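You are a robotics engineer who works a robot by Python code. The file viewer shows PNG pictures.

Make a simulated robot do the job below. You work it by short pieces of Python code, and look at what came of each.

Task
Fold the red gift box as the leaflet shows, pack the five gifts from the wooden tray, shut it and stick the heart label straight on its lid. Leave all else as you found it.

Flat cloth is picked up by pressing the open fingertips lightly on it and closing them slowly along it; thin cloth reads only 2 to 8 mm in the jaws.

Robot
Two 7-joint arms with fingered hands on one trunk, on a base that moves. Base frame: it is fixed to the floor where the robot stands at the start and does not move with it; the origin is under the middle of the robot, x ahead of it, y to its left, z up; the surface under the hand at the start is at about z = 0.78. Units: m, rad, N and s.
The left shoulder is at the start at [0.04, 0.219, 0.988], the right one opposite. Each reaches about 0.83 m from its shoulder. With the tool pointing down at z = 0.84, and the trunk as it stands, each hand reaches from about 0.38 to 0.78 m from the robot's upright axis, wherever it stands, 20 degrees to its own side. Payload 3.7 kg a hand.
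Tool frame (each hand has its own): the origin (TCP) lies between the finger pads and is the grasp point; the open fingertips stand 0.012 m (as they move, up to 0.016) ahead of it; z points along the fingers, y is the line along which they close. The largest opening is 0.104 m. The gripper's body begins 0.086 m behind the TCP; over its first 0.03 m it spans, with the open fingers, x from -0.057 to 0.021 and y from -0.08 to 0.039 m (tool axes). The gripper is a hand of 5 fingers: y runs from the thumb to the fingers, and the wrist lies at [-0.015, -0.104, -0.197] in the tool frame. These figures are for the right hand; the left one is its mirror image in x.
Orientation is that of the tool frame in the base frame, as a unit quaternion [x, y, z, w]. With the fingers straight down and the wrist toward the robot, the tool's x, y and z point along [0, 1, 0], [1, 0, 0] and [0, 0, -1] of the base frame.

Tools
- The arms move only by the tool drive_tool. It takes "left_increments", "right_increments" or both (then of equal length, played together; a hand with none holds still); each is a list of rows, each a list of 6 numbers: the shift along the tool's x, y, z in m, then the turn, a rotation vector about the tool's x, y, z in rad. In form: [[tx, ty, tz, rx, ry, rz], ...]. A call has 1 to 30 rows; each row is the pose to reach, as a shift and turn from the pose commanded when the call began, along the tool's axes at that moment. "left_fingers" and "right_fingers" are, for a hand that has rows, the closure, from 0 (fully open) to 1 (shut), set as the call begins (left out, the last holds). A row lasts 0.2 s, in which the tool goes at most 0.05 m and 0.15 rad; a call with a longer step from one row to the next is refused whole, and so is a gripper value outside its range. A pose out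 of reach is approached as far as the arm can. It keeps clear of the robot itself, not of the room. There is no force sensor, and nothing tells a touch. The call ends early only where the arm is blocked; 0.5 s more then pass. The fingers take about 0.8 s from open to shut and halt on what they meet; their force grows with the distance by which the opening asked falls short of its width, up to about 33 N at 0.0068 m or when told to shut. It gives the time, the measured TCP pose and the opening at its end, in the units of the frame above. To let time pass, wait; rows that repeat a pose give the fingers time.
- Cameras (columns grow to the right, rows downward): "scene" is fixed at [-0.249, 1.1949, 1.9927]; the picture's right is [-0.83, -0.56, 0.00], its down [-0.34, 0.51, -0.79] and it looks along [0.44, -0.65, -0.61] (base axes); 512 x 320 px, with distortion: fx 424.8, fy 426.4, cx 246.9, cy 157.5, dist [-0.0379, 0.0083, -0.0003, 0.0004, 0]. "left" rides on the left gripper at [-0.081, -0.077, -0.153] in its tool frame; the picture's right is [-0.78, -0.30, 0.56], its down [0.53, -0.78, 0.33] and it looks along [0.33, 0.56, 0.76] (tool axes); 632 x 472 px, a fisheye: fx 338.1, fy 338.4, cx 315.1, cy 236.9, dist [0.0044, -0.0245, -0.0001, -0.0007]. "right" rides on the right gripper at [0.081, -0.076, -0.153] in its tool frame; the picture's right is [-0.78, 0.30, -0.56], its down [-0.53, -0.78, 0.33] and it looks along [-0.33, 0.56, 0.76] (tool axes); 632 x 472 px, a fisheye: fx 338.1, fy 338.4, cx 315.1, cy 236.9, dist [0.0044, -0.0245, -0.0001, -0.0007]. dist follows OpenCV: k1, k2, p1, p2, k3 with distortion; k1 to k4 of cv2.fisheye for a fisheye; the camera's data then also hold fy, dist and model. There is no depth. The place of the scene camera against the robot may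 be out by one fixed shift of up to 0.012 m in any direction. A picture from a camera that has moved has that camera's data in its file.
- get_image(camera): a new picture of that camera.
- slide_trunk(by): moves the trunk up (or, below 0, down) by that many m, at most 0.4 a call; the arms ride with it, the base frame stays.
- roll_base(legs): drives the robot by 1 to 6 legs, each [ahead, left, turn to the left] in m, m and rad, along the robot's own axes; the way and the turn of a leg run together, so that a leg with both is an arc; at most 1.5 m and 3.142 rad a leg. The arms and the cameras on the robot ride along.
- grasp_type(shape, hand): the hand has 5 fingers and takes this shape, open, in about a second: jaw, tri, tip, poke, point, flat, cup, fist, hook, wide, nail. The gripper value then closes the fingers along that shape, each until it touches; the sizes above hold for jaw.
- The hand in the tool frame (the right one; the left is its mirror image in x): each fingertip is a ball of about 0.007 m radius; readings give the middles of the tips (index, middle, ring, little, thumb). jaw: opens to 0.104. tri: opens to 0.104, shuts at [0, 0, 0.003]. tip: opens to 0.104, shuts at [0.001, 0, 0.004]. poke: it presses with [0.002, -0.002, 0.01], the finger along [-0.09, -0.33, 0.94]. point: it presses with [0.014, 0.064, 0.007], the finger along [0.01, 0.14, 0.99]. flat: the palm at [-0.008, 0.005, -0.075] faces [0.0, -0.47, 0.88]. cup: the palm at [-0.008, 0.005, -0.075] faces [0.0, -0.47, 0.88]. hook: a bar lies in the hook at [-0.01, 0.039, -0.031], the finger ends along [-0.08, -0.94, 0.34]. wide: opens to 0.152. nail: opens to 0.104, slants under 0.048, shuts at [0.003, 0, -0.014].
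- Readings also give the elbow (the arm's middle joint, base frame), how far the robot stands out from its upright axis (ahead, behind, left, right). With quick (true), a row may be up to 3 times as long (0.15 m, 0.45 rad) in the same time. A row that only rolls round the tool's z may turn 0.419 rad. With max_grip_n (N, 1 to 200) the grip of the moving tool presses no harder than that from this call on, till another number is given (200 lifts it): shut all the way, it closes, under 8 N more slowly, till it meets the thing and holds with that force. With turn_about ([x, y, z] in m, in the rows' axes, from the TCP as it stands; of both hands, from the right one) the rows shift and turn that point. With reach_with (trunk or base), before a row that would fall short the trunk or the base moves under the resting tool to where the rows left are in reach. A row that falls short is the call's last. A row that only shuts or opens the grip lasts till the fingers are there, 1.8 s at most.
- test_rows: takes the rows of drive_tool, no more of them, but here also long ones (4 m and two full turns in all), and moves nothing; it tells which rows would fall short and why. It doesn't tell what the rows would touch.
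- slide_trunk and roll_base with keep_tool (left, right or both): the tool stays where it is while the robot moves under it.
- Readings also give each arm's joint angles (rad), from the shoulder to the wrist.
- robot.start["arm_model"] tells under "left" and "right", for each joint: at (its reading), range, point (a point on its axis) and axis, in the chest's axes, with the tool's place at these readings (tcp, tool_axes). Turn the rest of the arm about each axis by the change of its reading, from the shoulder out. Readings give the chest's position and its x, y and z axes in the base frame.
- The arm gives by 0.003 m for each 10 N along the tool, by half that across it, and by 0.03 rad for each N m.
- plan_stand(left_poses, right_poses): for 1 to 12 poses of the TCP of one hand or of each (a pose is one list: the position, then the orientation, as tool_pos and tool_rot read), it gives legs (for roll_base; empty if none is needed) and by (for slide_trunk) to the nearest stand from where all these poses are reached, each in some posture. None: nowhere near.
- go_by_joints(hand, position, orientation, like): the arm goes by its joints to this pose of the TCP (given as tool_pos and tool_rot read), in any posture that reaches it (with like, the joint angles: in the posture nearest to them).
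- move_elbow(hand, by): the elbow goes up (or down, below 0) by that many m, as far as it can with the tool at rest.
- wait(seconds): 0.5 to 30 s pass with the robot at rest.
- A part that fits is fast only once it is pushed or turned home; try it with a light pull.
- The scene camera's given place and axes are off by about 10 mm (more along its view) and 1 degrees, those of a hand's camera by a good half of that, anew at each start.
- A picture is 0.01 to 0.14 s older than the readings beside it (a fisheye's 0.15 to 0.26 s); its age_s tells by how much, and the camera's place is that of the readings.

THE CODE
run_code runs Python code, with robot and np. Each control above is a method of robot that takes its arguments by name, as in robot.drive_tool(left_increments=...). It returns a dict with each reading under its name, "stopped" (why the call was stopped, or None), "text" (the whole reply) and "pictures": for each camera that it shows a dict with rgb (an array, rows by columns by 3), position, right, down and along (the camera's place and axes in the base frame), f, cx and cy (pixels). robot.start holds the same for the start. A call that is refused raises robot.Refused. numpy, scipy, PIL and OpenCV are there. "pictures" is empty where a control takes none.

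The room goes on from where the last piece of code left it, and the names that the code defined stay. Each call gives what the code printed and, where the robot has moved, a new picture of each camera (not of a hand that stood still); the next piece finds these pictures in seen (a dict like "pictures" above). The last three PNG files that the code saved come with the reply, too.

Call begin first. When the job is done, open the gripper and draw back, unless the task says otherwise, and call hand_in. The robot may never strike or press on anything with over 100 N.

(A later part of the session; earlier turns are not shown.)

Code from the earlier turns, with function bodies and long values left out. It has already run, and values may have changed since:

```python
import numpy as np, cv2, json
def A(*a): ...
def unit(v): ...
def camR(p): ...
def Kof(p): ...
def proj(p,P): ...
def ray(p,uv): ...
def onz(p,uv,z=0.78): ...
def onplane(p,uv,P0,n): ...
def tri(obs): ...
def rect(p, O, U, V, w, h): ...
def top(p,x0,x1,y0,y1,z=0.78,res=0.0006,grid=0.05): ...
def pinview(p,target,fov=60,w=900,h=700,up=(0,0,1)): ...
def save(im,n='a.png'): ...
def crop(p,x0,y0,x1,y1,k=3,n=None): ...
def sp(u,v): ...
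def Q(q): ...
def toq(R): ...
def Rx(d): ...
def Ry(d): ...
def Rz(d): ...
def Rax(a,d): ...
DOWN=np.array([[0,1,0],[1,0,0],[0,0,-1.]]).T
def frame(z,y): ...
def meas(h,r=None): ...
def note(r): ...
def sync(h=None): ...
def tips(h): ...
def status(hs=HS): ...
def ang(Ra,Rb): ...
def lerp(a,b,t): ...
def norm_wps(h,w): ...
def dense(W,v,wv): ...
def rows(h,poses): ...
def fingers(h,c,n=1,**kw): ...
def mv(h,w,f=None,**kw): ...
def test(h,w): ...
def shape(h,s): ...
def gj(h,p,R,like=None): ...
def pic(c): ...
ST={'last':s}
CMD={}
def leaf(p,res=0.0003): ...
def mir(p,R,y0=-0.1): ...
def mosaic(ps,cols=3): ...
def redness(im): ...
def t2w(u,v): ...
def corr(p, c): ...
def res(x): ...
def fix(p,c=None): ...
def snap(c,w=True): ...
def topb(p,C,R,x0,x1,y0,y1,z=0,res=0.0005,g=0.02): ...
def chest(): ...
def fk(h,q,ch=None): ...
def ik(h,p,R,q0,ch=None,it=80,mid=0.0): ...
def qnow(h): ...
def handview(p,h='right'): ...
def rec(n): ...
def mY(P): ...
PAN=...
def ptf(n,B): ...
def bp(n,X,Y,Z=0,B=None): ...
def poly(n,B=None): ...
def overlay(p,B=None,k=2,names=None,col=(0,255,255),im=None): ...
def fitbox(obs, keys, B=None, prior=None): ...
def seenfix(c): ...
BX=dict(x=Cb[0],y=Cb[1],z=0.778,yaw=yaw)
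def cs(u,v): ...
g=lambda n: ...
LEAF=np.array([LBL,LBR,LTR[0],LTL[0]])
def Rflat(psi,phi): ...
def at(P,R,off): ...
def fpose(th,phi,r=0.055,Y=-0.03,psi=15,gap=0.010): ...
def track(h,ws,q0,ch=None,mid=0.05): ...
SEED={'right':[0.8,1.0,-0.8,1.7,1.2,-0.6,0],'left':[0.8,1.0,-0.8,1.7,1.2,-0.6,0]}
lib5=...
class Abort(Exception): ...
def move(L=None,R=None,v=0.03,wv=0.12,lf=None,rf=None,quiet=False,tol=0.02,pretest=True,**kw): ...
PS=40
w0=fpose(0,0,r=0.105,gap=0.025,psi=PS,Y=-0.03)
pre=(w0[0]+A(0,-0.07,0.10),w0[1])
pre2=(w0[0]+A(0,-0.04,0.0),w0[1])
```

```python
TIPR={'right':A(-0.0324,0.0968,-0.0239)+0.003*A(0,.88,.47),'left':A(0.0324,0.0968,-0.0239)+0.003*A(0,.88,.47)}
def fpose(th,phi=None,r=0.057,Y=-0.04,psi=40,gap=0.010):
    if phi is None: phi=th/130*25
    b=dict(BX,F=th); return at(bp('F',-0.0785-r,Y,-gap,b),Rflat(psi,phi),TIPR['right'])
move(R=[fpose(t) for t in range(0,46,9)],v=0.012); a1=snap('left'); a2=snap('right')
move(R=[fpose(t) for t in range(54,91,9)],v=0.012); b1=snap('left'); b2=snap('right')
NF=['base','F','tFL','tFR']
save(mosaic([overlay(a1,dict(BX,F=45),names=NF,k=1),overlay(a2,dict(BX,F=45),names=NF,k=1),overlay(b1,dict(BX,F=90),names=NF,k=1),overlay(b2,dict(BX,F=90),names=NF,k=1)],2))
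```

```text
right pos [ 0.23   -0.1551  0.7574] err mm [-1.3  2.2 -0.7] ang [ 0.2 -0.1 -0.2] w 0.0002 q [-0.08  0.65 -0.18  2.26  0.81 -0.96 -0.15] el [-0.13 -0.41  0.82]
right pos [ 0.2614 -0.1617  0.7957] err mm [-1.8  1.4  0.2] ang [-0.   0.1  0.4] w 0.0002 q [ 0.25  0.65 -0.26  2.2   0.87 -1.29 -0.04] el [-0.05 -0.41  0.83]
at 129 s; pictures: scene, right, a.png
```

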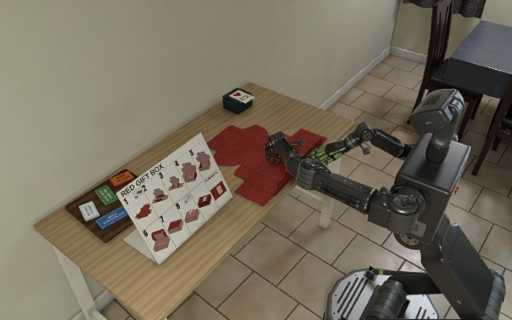

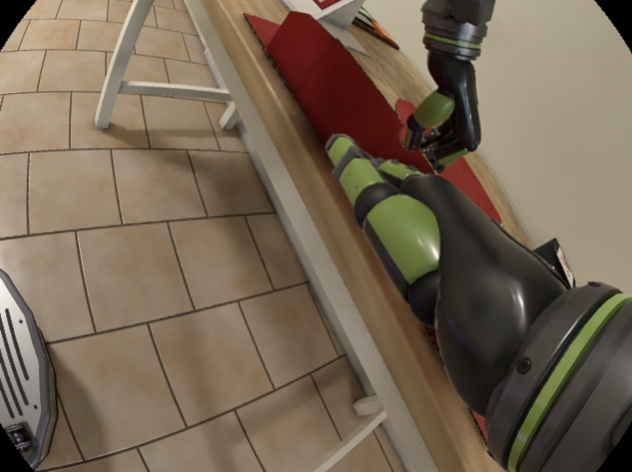

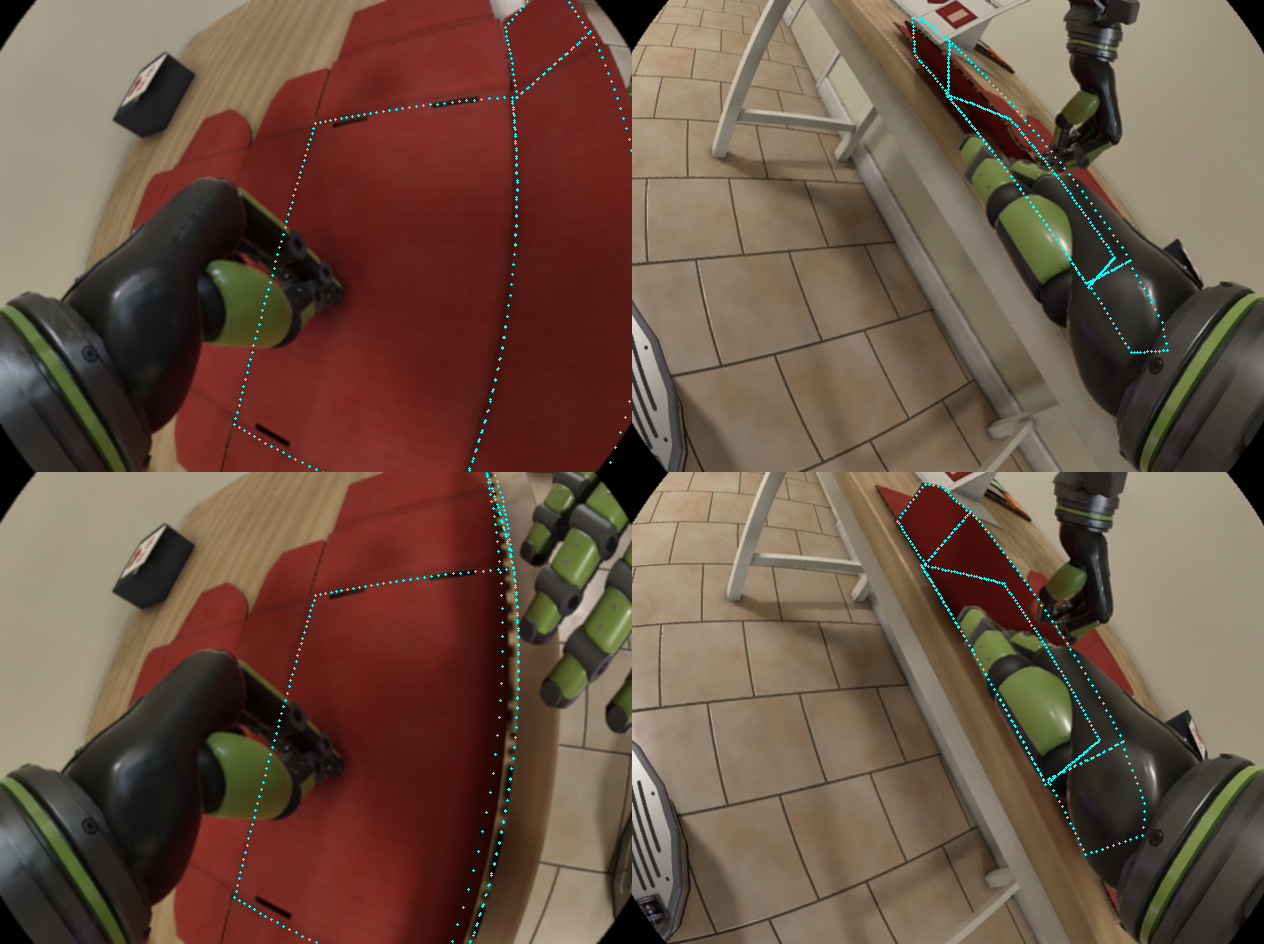

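```python
move(R=[fpose(75),fpose(60),(fpose(60)[0]+A(-0.06,-0.03,0.02),fpose(90)[1])],v=0.015)
b1=snap('left'); b2=snap('right')
im=overlay(b2,dict(BX,F=70),names=['F','tFL']); im=overlay(b2,dict(BX,F=50),names=['F','tFL'],im=im,col=(255,255,0)); save(im,'a.png')
im=overlay(b1,dict(BX,F=70),names=['F','tFR']); im=overlay(b1,dict(BX,F=50),names=['F','tFR'],im=im,col=(255,255,0)); save(im,'b.png')
```

```text
right pos [ 0.179  -0.1873  0.7942] err mm [-0.5  2.   0.6] ang [0.2 0.1 0.1] w 0.0002 q [-0.12  0.8  -0.03  2.45  0.92 -1.2  -0.01] el [-0.14 -0.45  0.85]
at 134 s; pictures: scene, right, a.png, b.png
```

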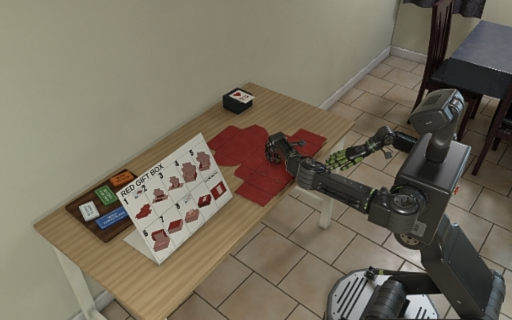

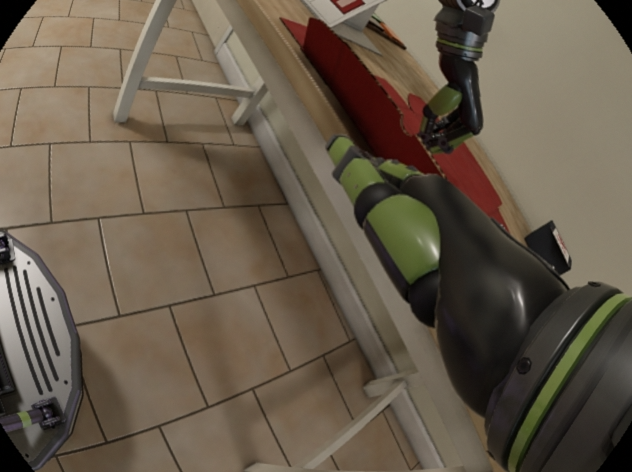

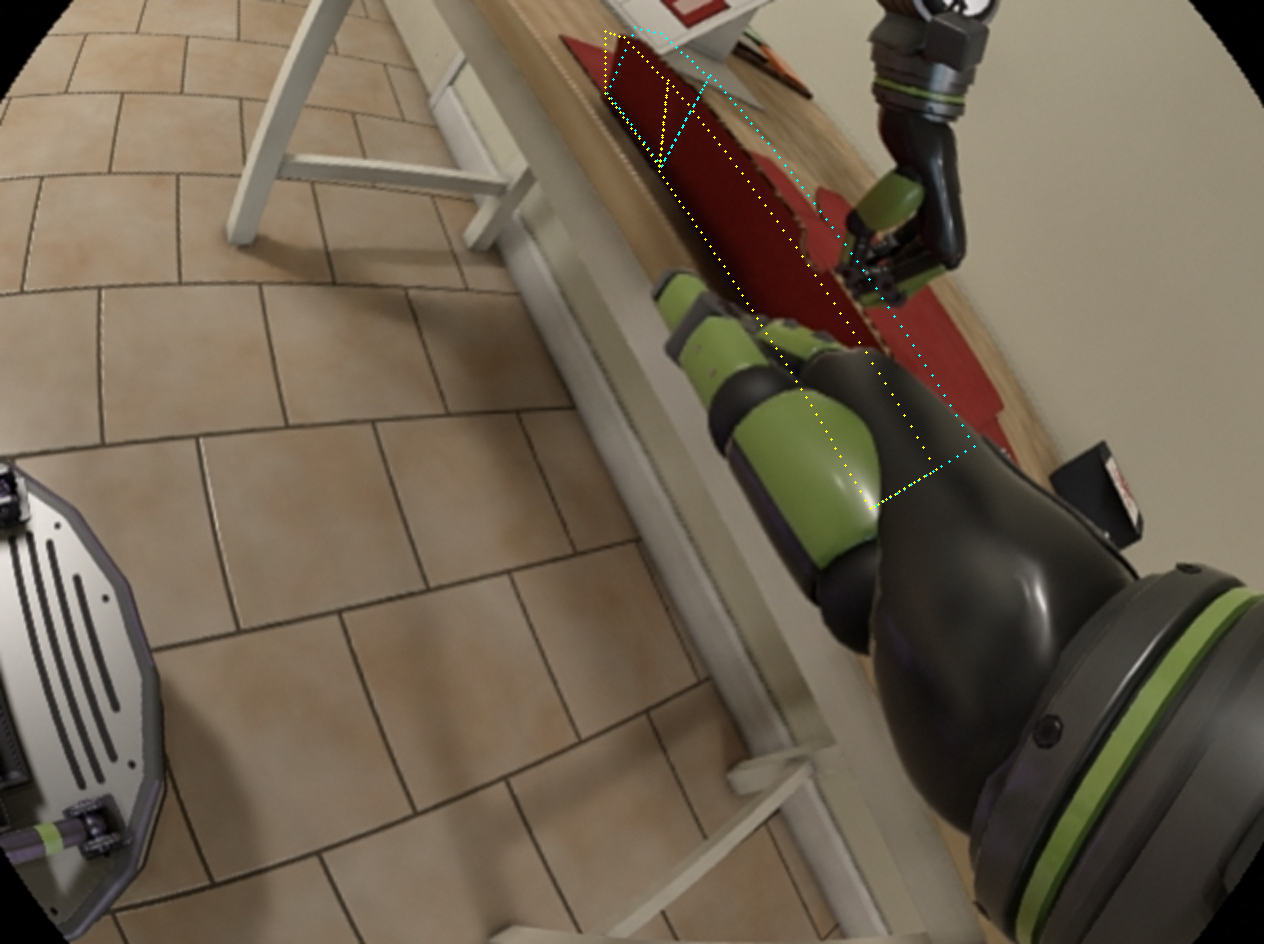

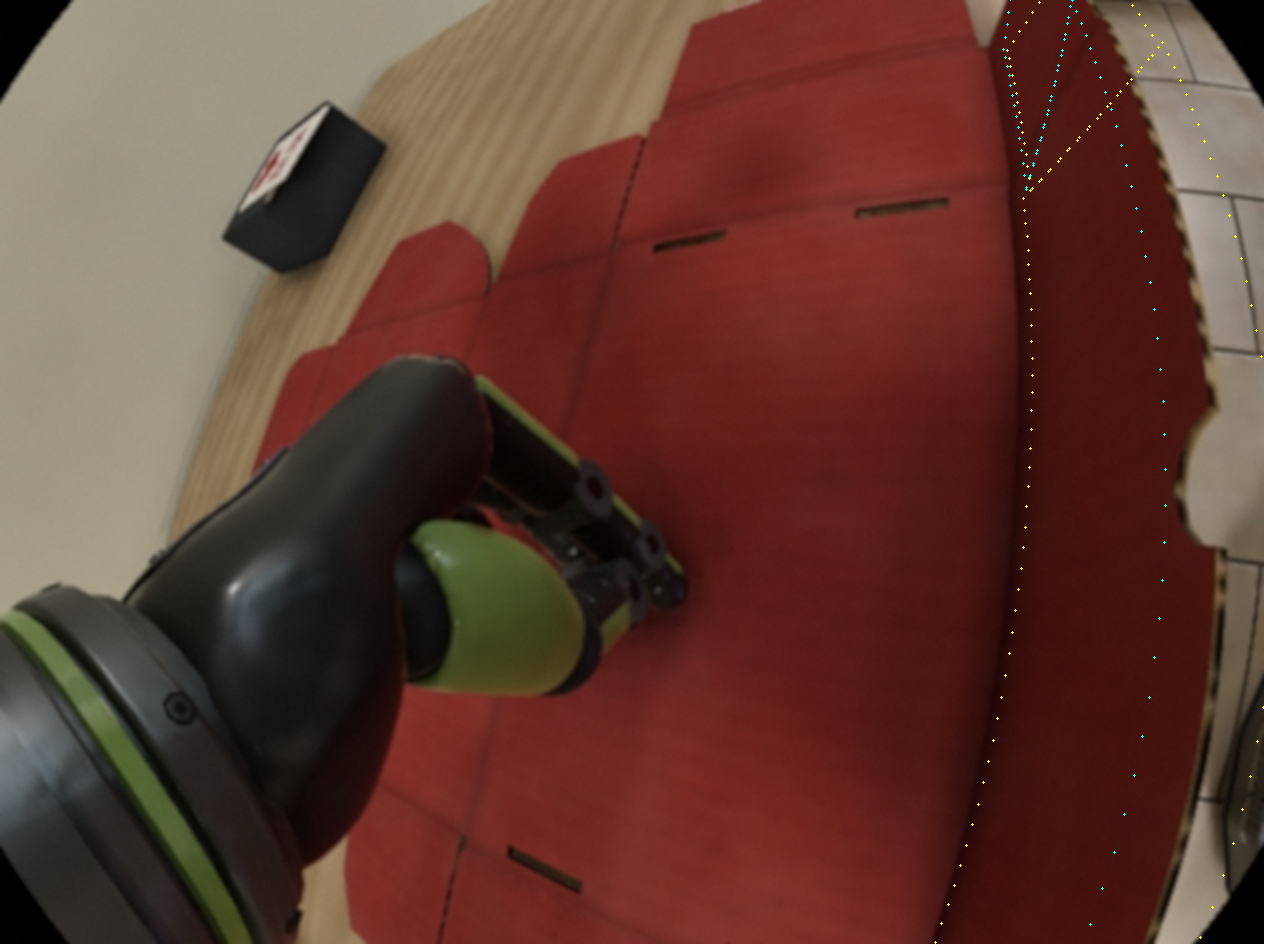

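```python
move(R=[fpose(55,phi=15)]+[fpose(t) for t in range(64,123,8)]+[fpose(122)],v=0.012); a1=snap('left'); a2=snap('right')
move(R=[fpose(105),fpose(85),(fpose(85)[0]+A(-0.05,-0.03,0.02),fpose(90)[1])],v=0.015)
b1=snap('left'); b2=snap('right')
save(mosaic([overlay(a1,dict(BX,F=120),names=NF,k=1),overlay(a2,dict(BX,F=120),names=NF,k=1),overlay(b1,dict(BX,F=90),names=NF,k=1),overlay(b2,dict(BX,F=90),names=NF,k=1)],2))
save(b1['rgb'],'b.png')
```

```text
right pos [ 0.2907 -0.1651  0.8027] err mm [-1.3  1.4  0.4] ang [ 0.6 -0.2  0.3] w 0.0002 q [ 0.44  0.63 -0.35  2.06  0.89 -1.4  -0.03] el [-0.   -0.4   0.85]
right pos [ 0.2078 -0.1918  0.8134] err mm [-1.   0.7  0.6] ang [ 0.3 -0.1  0.2] w 0.0002 q [ 0.04  0.8  -0.08  2.38  0.98 -1.26 -0.  ] el [-0.1  -0.44  0.85]
at 144 s; pictures: scene, right, a.png, b.png
```

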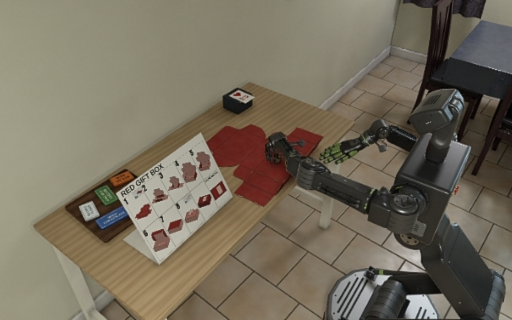

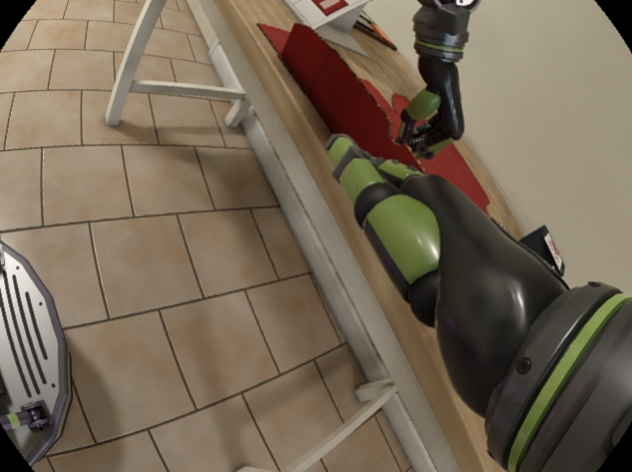

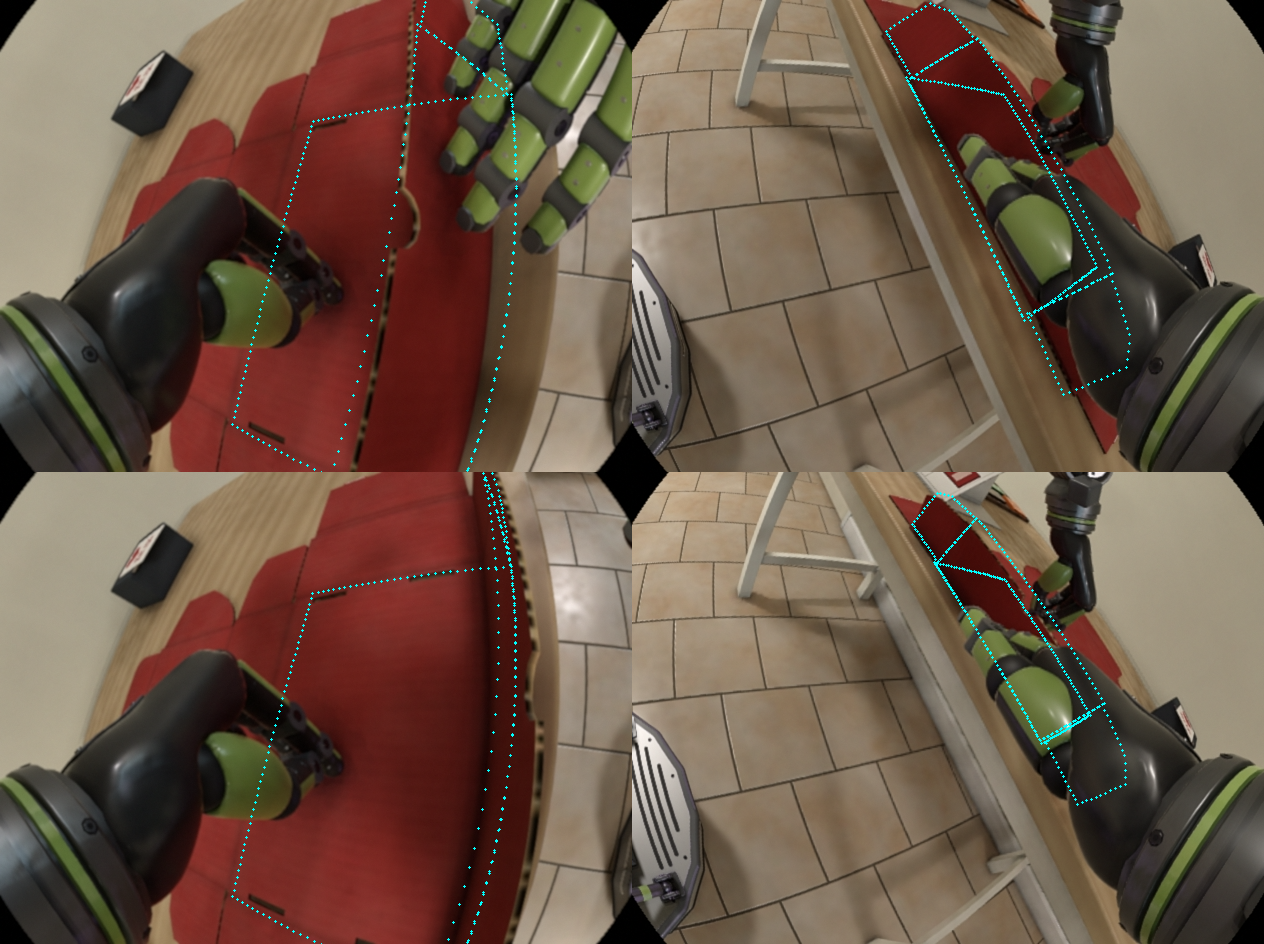

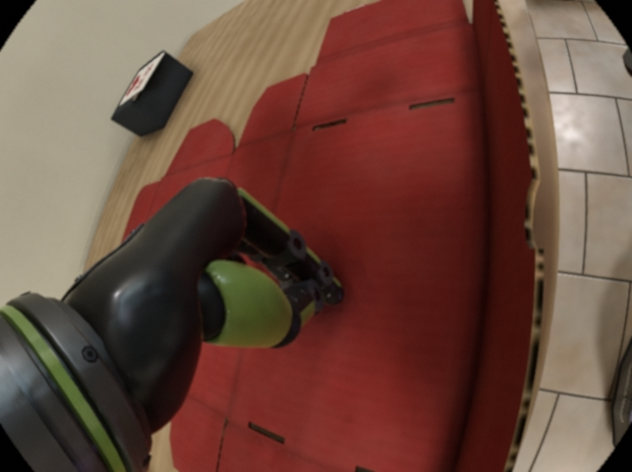

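```python
SL={'Rf':(-.0418,-.1143),'Rb':(.0418,-.1143),'Lf':(-.0418,.1143),'Lb':(.0418,.1143)}
o=[(b1,'base',*SL['Rf'],(432,103)),(b1,'base',*SL['Rb'],(329,124)),(b1,'base',*SL['Lb'],(266,433)),(b1,'F',-.156,-.0105,(534,178)),(b1,'F',-.156,.0105,(536,250)),(b1,'eR',.279,-.178,(189,128)),(b1,'IR',.073,-.28,(331,17))]
BX=fitbox(o,['x','y','yaw','F'],dict(BX,F=80))
o=[(a1,'base',*SL['Rb'],(330,122)),(a1,'base',*SL['Lb'],(266,433)),(a1,'F',-.156,-.0105,(406,187)),(a1,'F',-.156,.0105,(397,250)),(a1,'eR',.279,-.178,(189,128)),(a1,'IR',.073,-.28,(331,17))]
_=fitbox(o,['x','y','yaw','F'],dict(BX,F=115))
save(overlay(b1),'a.png'); save(overlay(b2),'b.png')
```

```text
{'x': 0.4567, 'y': -0.0933, 'yaw': 1.4, 'F': 72.5} res [[0.1, 0.9], [0.5, 0.5], [-0.6, 0.4], [-0.6, 2.4], [0.5, -2.5], [0.8, -0.0], [0.1, 0.1]]
{'x': 0.4566, 'y': -0.0929, 'yaw': 1.2, 'F': 104.8} res [[0.0, 2.6], [-0.7, 0.6], [-1.0, 1.2], [1.1, -2.0], [1.2, -0.3], [0.8, -0.0]]
at 144 s; pictures: a.png, b.png
```

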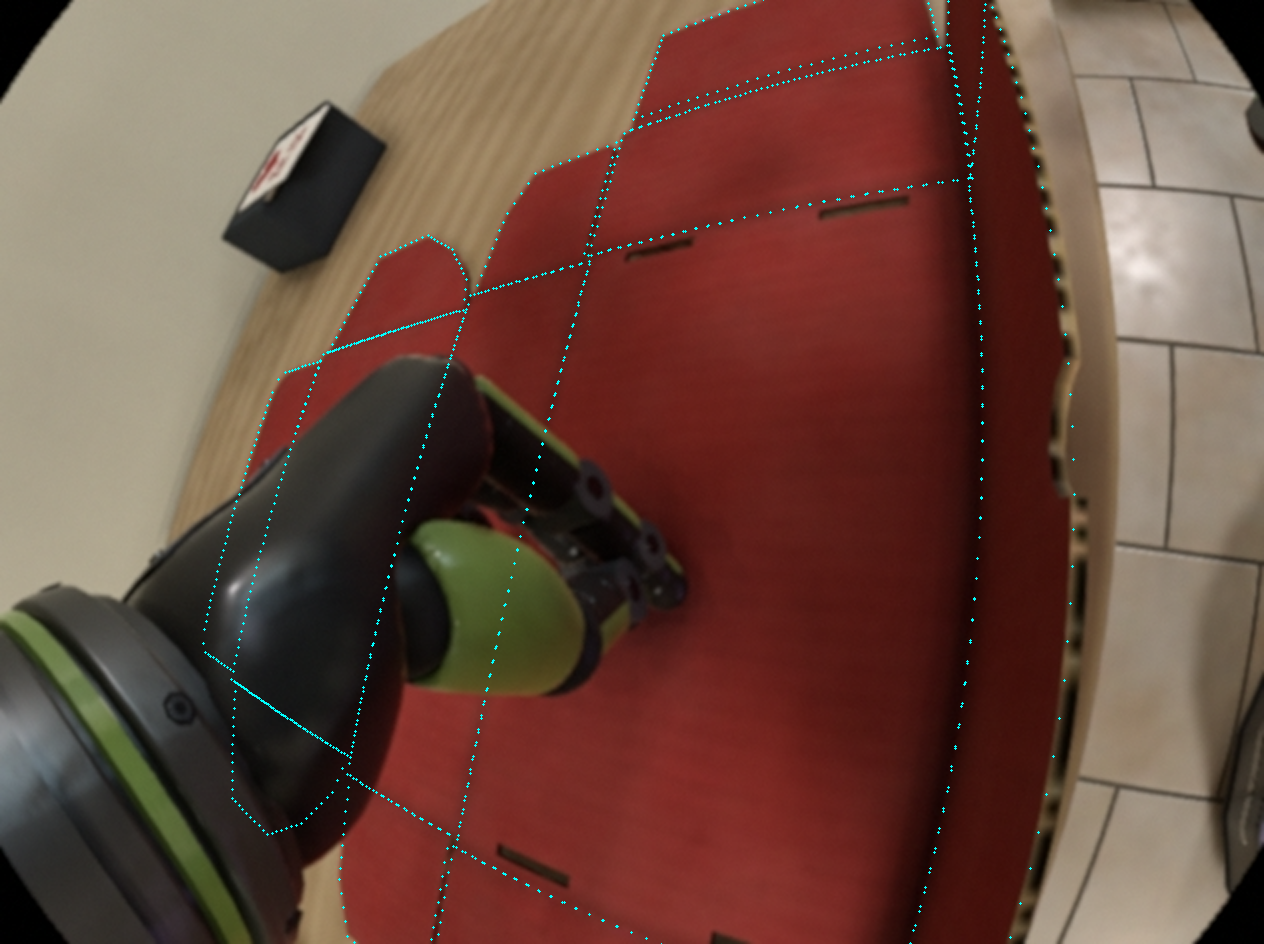

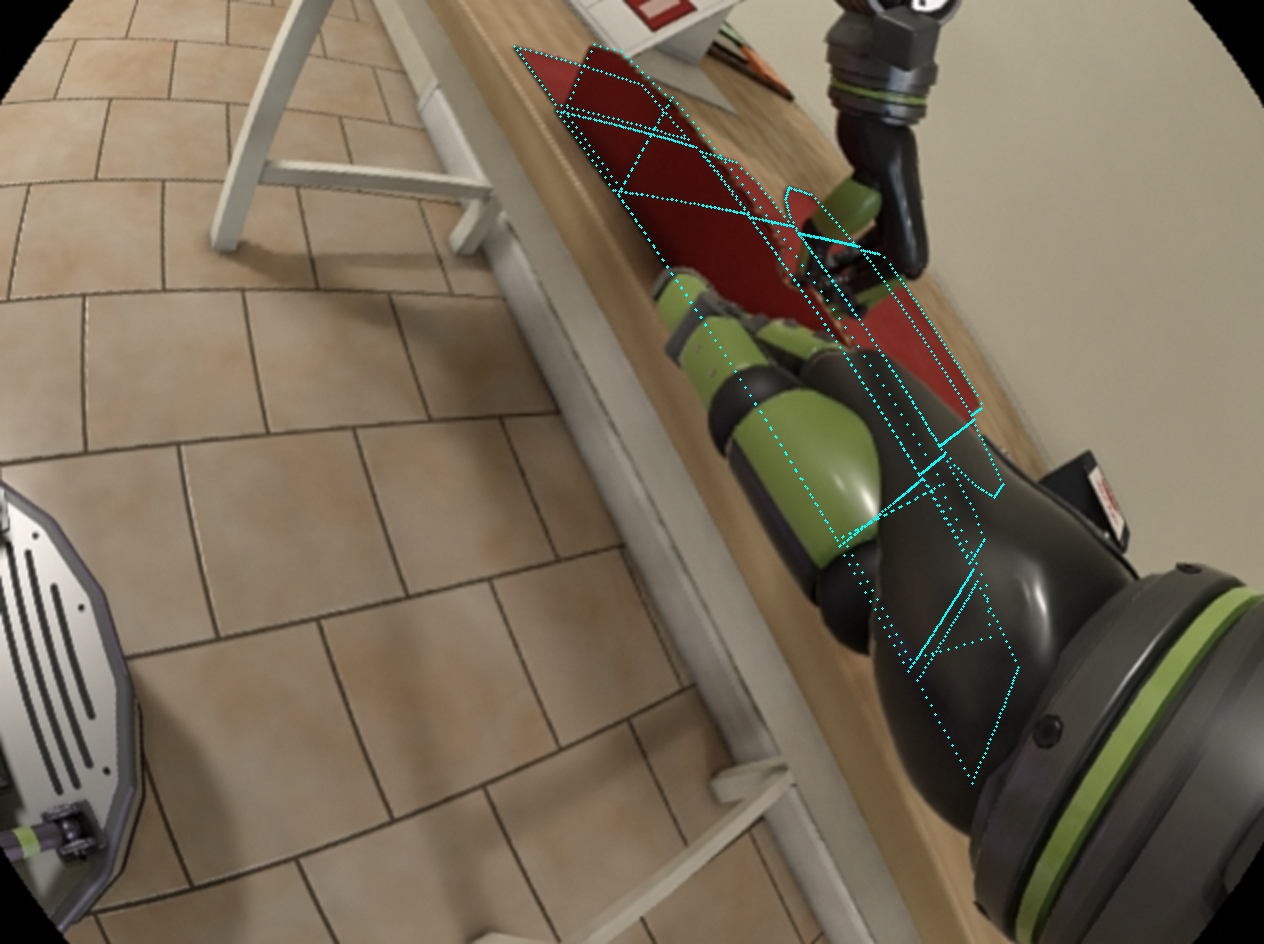

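```python
lib6=r'''
def chain(pts,rs,n=4):
    o=[]
    for i in range(len(pts)-1):
        for t in np.linspace(0,1,n,endpoint=False): o.append(np.r_[A(pts[i])*(1-t)+A(pts[i+1])*t, rs[i]*(1-t)+rs[i+1]*t])
    o.append(np.r_[pts[-1],rs[-1]]); return np.array(o)
MCP={'i':(0.008,0.03,-0.075),'m':(-0.010,0.03,-0.078),'r':(-0.027,0.024,-0.078),'l':(-0.043,0.015,-0.08)}
JAW={0:{'i':[(0.007,.0475,-.0325),(0.006,.0565,-.0085),(0.006,.060,.006)],'m':[(-.011,.0625,-.04),(-.011,.0635,-.011),(-.011,.061,.007)],'r':[(-.028,.055,-.04),(-.028,.06,-.014),(-.028,.06,.003)],'l':[(-.043,.04,-.05),(-.043,.052,-.03),(-.043,.058,-.016)],'t':[(0,-.04,-.05),(0,-.0515,-.015),(0,-.059,.004)]},
.5:{'i':[(0.007,.049,-.03),(0.006,.0425,-.006),(0.006,.034,.007)],'m':[(-.011,.055,-.0335),(-.011,.045,-.006),(-.010,.034,.007)],'r':[(-.027,.047,-.035),(-.027,.042,-.01),(-.027,.034,.003)],'l':[(-.043,.035,-.045),(-.043,.037,-.024),(-.042,.036,-.009)],'t':[(0,-.04,-.049),(0,-.039,-.014),(0,-.033,.005)]},
1:{'i':[(0.007,.0225,-.03),(0.006,.014,-.006),(0.006,.006,.007)],'m':[(-.011,.0335,-.0285),(-.011,.018,-.006),(-.011,.006,.007)],'r':[(-.027,.024,-.032),(-.027,.015,-.008),(-.027,.007,.004)],'l':[(-.043,.012,-.042),(-.043,.011,-.022),(-.043,.009,-.009)],'t':[(0,-.026,-.046),(0,-.012,-.014),(0,-.005,.004)]}}
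CURL={'m':[(-.010,.031,-.027),(-.009,.004,-.028),(-.009,-.005,-.05)],'r':[(-.026,.02,-.032),(-.025,-.002,-.034),(-.025,-.008,-.056)],'l':[(-.04,.008,-.04),(-.038,-.008,-.044),(-.036,-.01,-.062)]}
OTH={'flat':{'i':[(.009,.066,-.045),(.010,.086,-.028),(.0104,.097,-.019)],'m':[(-.011,.072,-.05),(-.011,.095,-.03),(-.011,.108,-.019)],'r':[(-.03,.064,-.05),(-.031,.085,-.032),(-.0324,.099,-.022)],'l':[(-.049,.048,-.057),(-.052,.065,-.043),(-.0547,.078,-.034)],'t':[(.028,.012,-.07),(.036,.042,-.053),(.041,.059,-.045)]},
'poke':dict(CURL,i=[(.005,.0225,-.03),(.003,.012,-.007),(.002,.002,.005)],t=[(.005,-.038,-.048),(.005,-.016,-.024),(.005,-.002,-.038)]),
'point':dict(CURL,i=[(.011,.058,-.036),(.013,.064,-.011),(.014,.064,.002)],t=[(.01,-.014,-.046),(.015,.015,-.024),(.017,.035,-.024)])}
def handpts(h,sh='jaw',c=0):
    if sh in ('jaw','tip','tri'):
        a,b=(0,.5) if c<=.5 else (.5,1); t=(c-a)/(b-a)
        F={k:A(JAW[a][k])*(1-t)+A(JAW[b][k])*t for k in 'imrlt'}
        if sh!='jaw': F.update({k:CURL[k] for k in ('mrl' if sh=='tip' else 'rl')})
    else: F=OTH[sh]
    o={k:chain([MCP[k]]+list(F[k]),[.009,.009,.008,.007]) for k in 'imrl'}
    o['t']=chain([(0.005,-.026,-.088),(A(0.005,-.026,-.088)+A(F['t'][0]))/2]+list(F['t']),[.013,.016,.010,.008,.007],3)
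    o['palm']=np.vstack([chain([(x,.026-.012*(x<-.03),-.08),(x*0.7-.004,-.042,-.113)],[.012,.018],6) for x in (.008,-.008,-.025,-.042)])
    o['wrist']=chain([(-.015,-.066,-.14),(-.015,-.104,-.197)],[.035,.04],3)
    o['cam']=chain([(.02,-.085,-.165),(.085,-.083,-.163)],[.012,.024],3)
    if h=='left':
        for k in o: o[k]=o[k]*A(-1,1,1,1)
    return o
def world_pts(h,w,sh='jaw',c=0):
    return {k:np.c_[w[0]+v[:,:3]@w[1].T,v[:,3]] for k,v in handpts(h,sh,c).items()}
def d_poly(P2,pts):
    P2=A(P2); x,y,z=pts.T; ins=np.zeros(len(pts),bool); dm=np.full(len(pts),9.)
    for a,b in zip(P2,np.roll(P2,-1,0)):
        e=b-a; t=np.clip(((x-a[0])*e[0]+(y-a[1])*e[1])/(e@e),0,1); dm=np.minimum(dm,np.hypot(x-a[0]-t*e[0],y-a[1]-t*e[1]))
        if e[1]!=0: ins^=((a[1]>y)!=(b[1]>y))&(x<a[0]+(y-a[1])*e[0]/e[1])
    return np.hypot(np.where(ins,0,dm),z)
def d_panel(n,S,B):
    R,t=ptf(n,B); return d_poly(PAN[n][3],(S[:,:3]-t)@R+A(0,0,0.0012))-S[:,3]-0.0012
ZT=0.7765
def d_table(S):
    p=(S[:,:3]-A(0.352,-0.09,ZT))@Rz(-2.6); q=np.c_[-p[:,0],np.maximum(p[:,1]-0.88,-0.51-p[:,1]),p[:,2]]
    return np.where((q>0).any(1),np.linalg.norm(np.maximum(q,0),axis=1),q.max(1))-S[:,3]
def d_leaf(S):
    u=unit(LEAF[1]-LEAF[0]); v=LEAF[3]-LEAF[0]; v=unit(v-u*(u@v)); R=np.array([u,v,np.cross(u,v)]).T
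    return d_poly([(0,0),(.42,0),(.42,.305),(0,.305)],(S[:,:3]-LEAF[0])@R)-S[:,3]-0.003
def armpts(h,q,ch=None):
    P=fk(h,q,ch)[2]; return chain([P[1],P[3],P[5]],[.06,.06,.042],6)
def clear(h,w,sh='jaw',c=0,B=None,thr=0.008,other=None,q=None,ch=None):
    B=B or BX; W=world_pts(h,w,sh,c); out=[]
    if q is not None: W['arm']=armpts(h,q,ch)
    for k,S in W.items():
        for n in PAN:
            d=d_panel(n,S,B).min()
            if d<thr: out.append((k,n,round(d*1000)))
        for n,f in (('TABLE',d_table),('LEAF',d_leaf)):
            d=f(S).min()
            if d<thr*(1 if n=='TABLE' else 4): out.append((k,n,round(d*1000)))
        if other is not None:
            O=np.vstack(list(other.values())); d=(np.linalg.norm(S[:,None,:3]-O[None,:,:3],axis=2)-S[:,3:]-O[:,3]).min()
            if d<0.025: out.append((k,'HAND',round(d*1000)))
    return ' '.join('%s-%s:%d'%o for o in out)
def stand(x,y,hd,z=None): return A(x,y,z or chest()[0][2]),Rz(hd)
def Rbox(B=None):
    B=B or BX; return ptf('base',B)[0]
'''
open('lib6.py','w').write(lib6); exec(lib6)
def Lpinch(B,r=0.047,Y=-0.005):
    R,t=ptf('F',B); return bp('F',-0.0785-r,Y,-0.0012,B),frame(R@A(1,0,0),R@A(0,0,1))
def Bfold(th):
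    k=min(1,th/31); return dict(BX,B=th,lid=17*k,eR=8*k)
def Rear(B,roll,pit=30,X=0.25,Y=-0.135,c=0.4,dn=0):
    R=Rbox(dict(B,pitch=0))@Ry(-roll)@frame(A(0,np.cos(np.radians(pit)),-np.sin(np.radians(pit))),A(0,0,-1))
    R=Rax(Rbox(dict(B,pitch=0))@A(1,0,0),-dn)@R
    off=A(-0.011,0.059-0.052*c,0.006)
    return at(bp('eR',X,Y,-0.011,B),R,off)
for st in (stand(-0.05,-0.1,0),stand(-0.05,-0.35,25),stand(0.0,-0.42,35)):
    ql=SEED['left']; qr=SEED['right']; wl=Lpinch(BX); ql,el=ik('left',*wl,ql,st,mid=0.05); print(st[0],'left',ql.round(2),round(el,4))
    for th,roll,dn in ((0,0,0),(30,35,0),(60,65,0),(90,85,5),(110,95,10),(122,100,15)):
        B=Bfold(th); w=Rear(B,roll,dn=dn); qr,e=ik('right',*w,qr,st,mid=0.05)
        print(th,qr.round(2),round(e,4),clear('right',w,'jaw',0.4,B,q=qr,ch=st,other=world_pts('left',wl,'jaw',1)),'|',clear('left',wl,'jaw',1,B,q=ql,ch=st,thr=0.02) if th>100 else '')
```

```text
[-0.05   -0.1     1.0712] left [ 0.57  0.14 -1.06  2.2  -0.28 -1.89  0.98] 0.0
0 [ 1.43  0.02 -0.7   0.05  0.99 -1.43  1.53] 0.1112 i-eR:-10 i-TABLE:-17 m-eR:-5 m-TABLE:-19 r-eR:-10 r-TABLE:-15 l-eR:-8 l-TABLE:-9 | 
30 [ 2.95 -0.38 -0.3   0.05  1.4  -1.91 -2.98] 0.8523 i-eR:-7 m-eR:-1 r-eR:-10 l-eR:-8 | 
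60 [ 2.95 -0.38 -0.21  0.05  1.5  -1.86 -2.98] 0.8654 i-eR:-7 m-eR:-1 r-eR:-10 l-eR:-8 | 
90 [ 2.95 -0.38 -0.21  0.05  1.51 -1.79 -2.98] 0.8927 i-eR:-4 m-eR:-1 r-eR:-9 l-eR:-4 | 
110 [ 2.95 -0.38 -0.24  0.05  1.49 -1.77 -2.98] 0.9164 i-eR:3 m-eR:2 r-eR:-7 l-eR:-1 | i-F:-2 m-F:-2 r-F:-1 l-F:1 t-F:-3
122 [ 2.95 -0.38 -0.27  0.05  1.48 -1.79 -2.98] 0.9364 m-eR:3 r-eR:-7 l-eR:-1 | i-F:-2 m-F:-2 r-F:-1 l-F:1 t-F:-3
[-0.05   -0.35    1.0712] left [ 0.73  0.58 -0.94  2.14  0.35 -1.28  0.77] 0.0
0 [ 1.42  0.13 -0.55  0.07  0.91 -1.34  1.83] 0.0577 i-eR:-10 i-TABLE:-17 m-eR:-5 m-TABLE:-19 r-eR:-10 r-TABLE:-15 l-eR:-8 l-TABLE:-9 | 
30 [ 1.49  0.46  0.68  0.05  2.27 -1.99 -2.76] 0.9872 i-eR:-7 m-eR:-1 r-eR:-10 l-eR:-8 | 
60 [ 1.61  0.8  -1.77  1.93  0.33 -1.08 -2.98] 0.0 i-eR:-7 m-eR:-1 r-eR:-10 l-eR:-8 | 
90 [ 1.6   0.71 -1.98  2.22 -0.12 -1.53 -2.87] 0.0 i-eR:-4 m-eR:-1 r-eR:-9 l-eR:-4 | 
110 [ 1.51  0.59 -2.12  2.29 -0.36 -1.8  -2.93] 0.0 i-eR:3 m-eR:2 r-eR:-7 l-eR:-1 | i-F:-2 m-F:-2 r-F:-1 l-F:1 t-F:-3
122 [ 1.48  0.5  -2.24  2.3  -0.46 -1.93 -2.98] 0.0017 m-eR:3 r-eR:-7 l-eR:-1 | i-F:-2 m-F:-2 r-F:-1 l-F:1 t-F:-3
[ 0.     -0.42    1.0712] left [ 0.77  0.66 -0.95  2.11  0.54 -1.1   0.61] 0.0
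0 [ 1.32  0.24 -0.41  0.26  0.82 -1.39  1.99] 0.0001 i-eR:-10 i-TABLE:-17 m-eR:-5 m-TABLE:-19 r-eR:-10 r-TABLE:-15 l-eR:-8 l-TABLE:-9 | 
30 [ 0.88  0.43 -0.42  1.57  0.49 -1.54  2.43] 0.0 i-eR:-7 m-eR:-1 r-eR:-10 l-eR:-8 | 
60 [ 0.58  0.32 -0.44  2.07 -0.12 -1.48  2.36] 0.0 i-eR:-7 m-eR:-1 r-eR:-10 l-eR:-8 arm-TABLE:-9 | 
90 [ 0.29  0.17 -0.59  2.27 -0.67 -1.31  2.2 ] 0.0 i-eR:-4 m-eR:-1 r-eR:-9 l-eR:-4 arm-TABLE:3 | 
110 [ 0.06  0.13 -0.7   2.3  -1.01 -1.12  2.18] 0.0 i-eR:3 m-eR:2 r-eR:-7 l-eR:-1 | i-F:-2 m-F:-2 r-F:-1 l-F:1 t-F:-3
122 [-0.05  0.14 -0.76  2.28 -1.18 -1.04  2.19] 0.0 m-eR:3 r-eR:-7 l-eR:-1 | i-F:-2 m-F:-2 r-F:-1 l-F:1 t-F:-3
at 144 s; pictures: none, as the robot has not moved
```

```python
move(R=[([0.22,-0.30,0.90],None),([0.24,-0.45,1.0],Rz(35)@DOWN)],v=0.035)
move(L=[(CMD['left'][0]+A(0,0,0.03),None),(CMD['left'][0]+A(0,0,0.12),None)],v=0.025)
wl=Lpinch(BX); up=(wl[0]-wl[1][:,2]*0.075,wl[1])
move(L=[(up[0]+A(0.02,0,0.02),up[1]),up],lf=0.6,v=0.03)
a1=snap('left'); a2=snap('right'); save(mosaic([overlay(a1,k=1),overlay(a2,k=1)],2)); print(clear('left',wl,'jaw',0.6))
```

```text
right pos [ 0.2375 -0.4486  1.0002] err mm [-2.5  1.4  0.2] ang [-0.1 -0.2 -0. ] w 0.0002 q [ 0.52  1.43  0.03  1.69  1.78 -1.53 -0.4 ] el [-0.09 -0.53  1.05]
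left pos [ 0.4681 -0.0715  0.9106] err mm [ 2.1 -0.3  0.1] ang [-0.1 -0.   0. ] w 0.0 q [ 1.74  0.02 -1.83  0.76  2.06 -0.89 -0.31] el [0.19 0.2  1.12]
left pos [ 0.3421 -0.1     0.8954] err mm [1.5 1.  0.4] ang [-0.2 -0.3 -0. ] w 0.0394 q [ 1.84 -0.03 -1.9   1.68  0.85 -1.43  1.91] el [0.18 0.19 1.15]
at 154 s; pictures: scene, right, left, a.png
```

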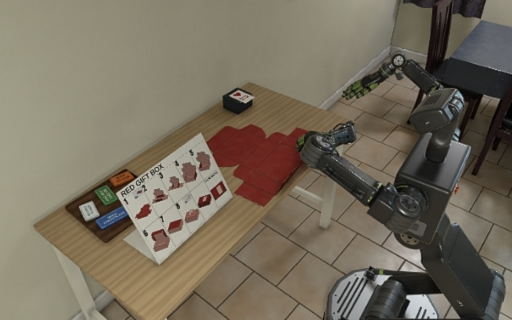

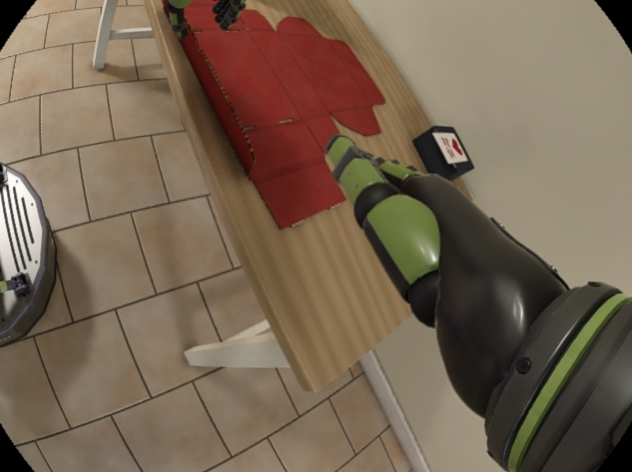

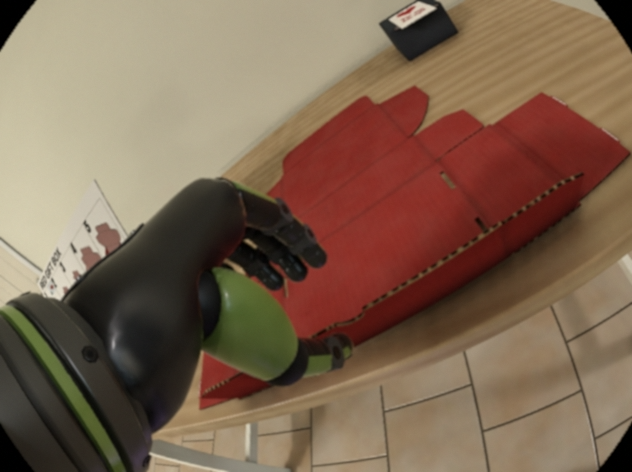

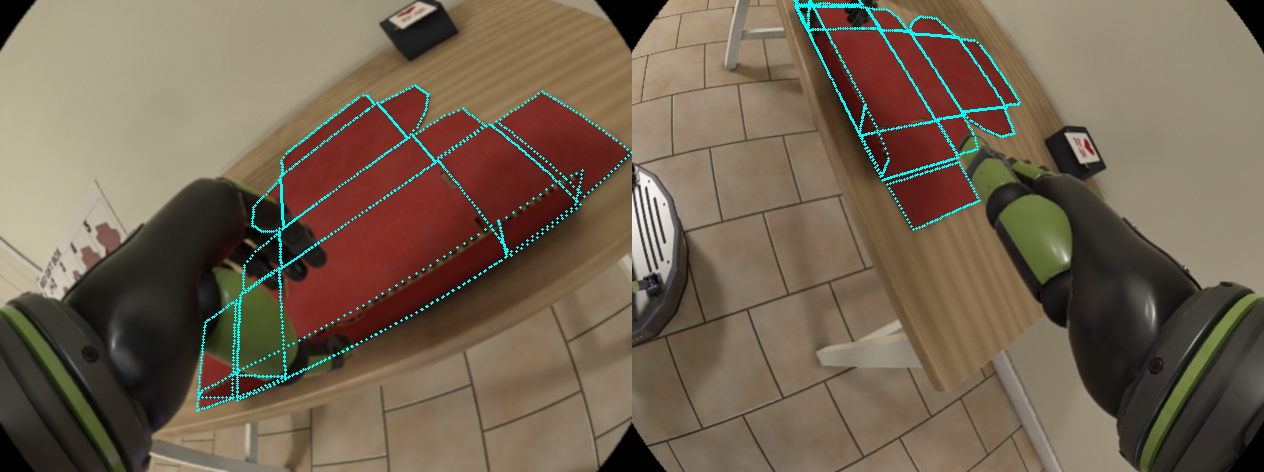

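```python
BX['F']=70.5
wl=Lpinch(BX,r=0.046)
move(L=[wl],v=0.02)
fingers('left',1.0,max_grip_n=20); print(ST['last']['left_fingertips'])
a1=snap('left'); save(overlay(a1))
```

```text
left pos [ 0.3626 -0.0996  0.8218] err mm [ 0.7  0.9 -0.2] ang [-0.2  0.1  0.1] w 0.0394 q [ 1.57 -0.02 -1.88  1.58  0.57 -1.45  1.86] el [0.19 0.19 1.06]
left pos [ 0.3624 -0.0997  0.8221] err mm [0.5 0.8 0.1] ang [-0.2  0.1  0.1] w 0.0003 q [ 1.57 -0.02 -1.88  1.58  0.57 -1.44  1.86] el [0.19 0.2  1.06]
[[-0.0062, 0.0039, 0.0043], [0.0107, 0.0045, 0.0038], [0.0283, 0.0047, 0.002], [0.0435, 0.0024, -0.0117], [0.0001, -0.0084, 0.0029]]
at 157 s; pictures: scene, left, a.png
```

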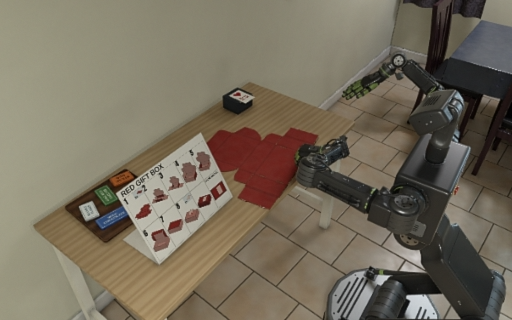

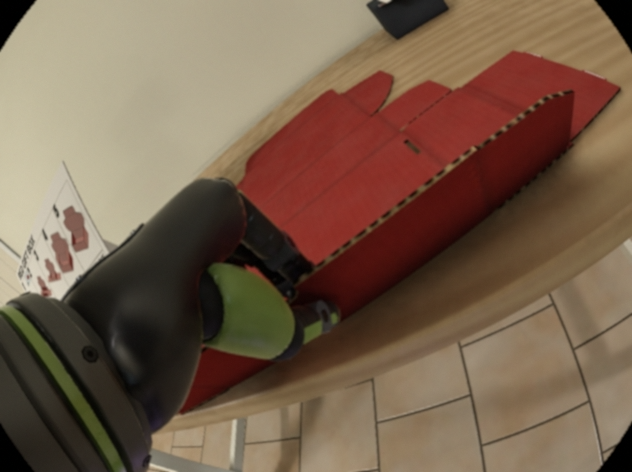

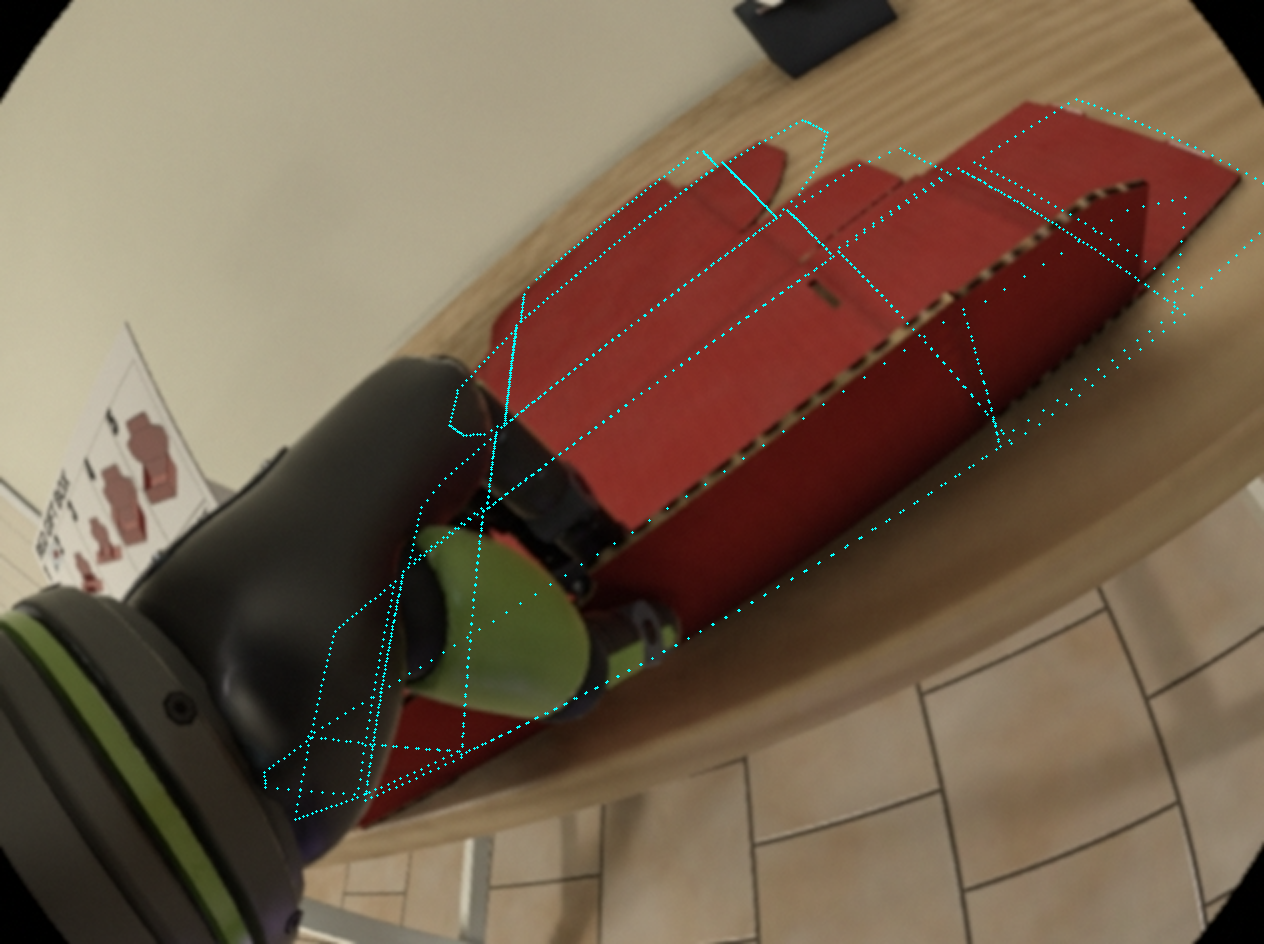

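```python
a2=snap('right')
def U2(u,v): return ((u+.5)/2-.5,(v+.5)/2-.5)
o=[(a1,'base',*SL['Rb'],U2(824,293)),(a1,'eR',.279,-.178,U2(762,142)),(a1,'IR',.073,-.28,U2(1027,101)),(a1,'IR',-.073,-.28,U2(1242,178)),(a1,'tFR',-.138,-.1925,U2(1145,183)),(a1,'F',-.156,-.1175,U2(950,298)),(a1,'lid',.3095,-.1095,U2(665,178))]
BX=fitbox(o,['x','y','z','yaw','F','roll','pitch'])
save(overlay(a1),'a.png'); save(overlay(a2),'b.png')
```

```text
{'x': 0.4557, 'y': -0.0842, 'z': 0.7799, 'yaw': 6.9, 'F': 70.0, 'roll': 0.2, 'pitch': -1.3} res [[-0.9, 1.0], [-4.1, -2.9], [-1.0, -0.3], [-0.1, 1.0], [0.6, -0.0], [0.1, -0.6], [5.2, 1.9]]
at 158 s; pictures: scene, a.png, b.png
```

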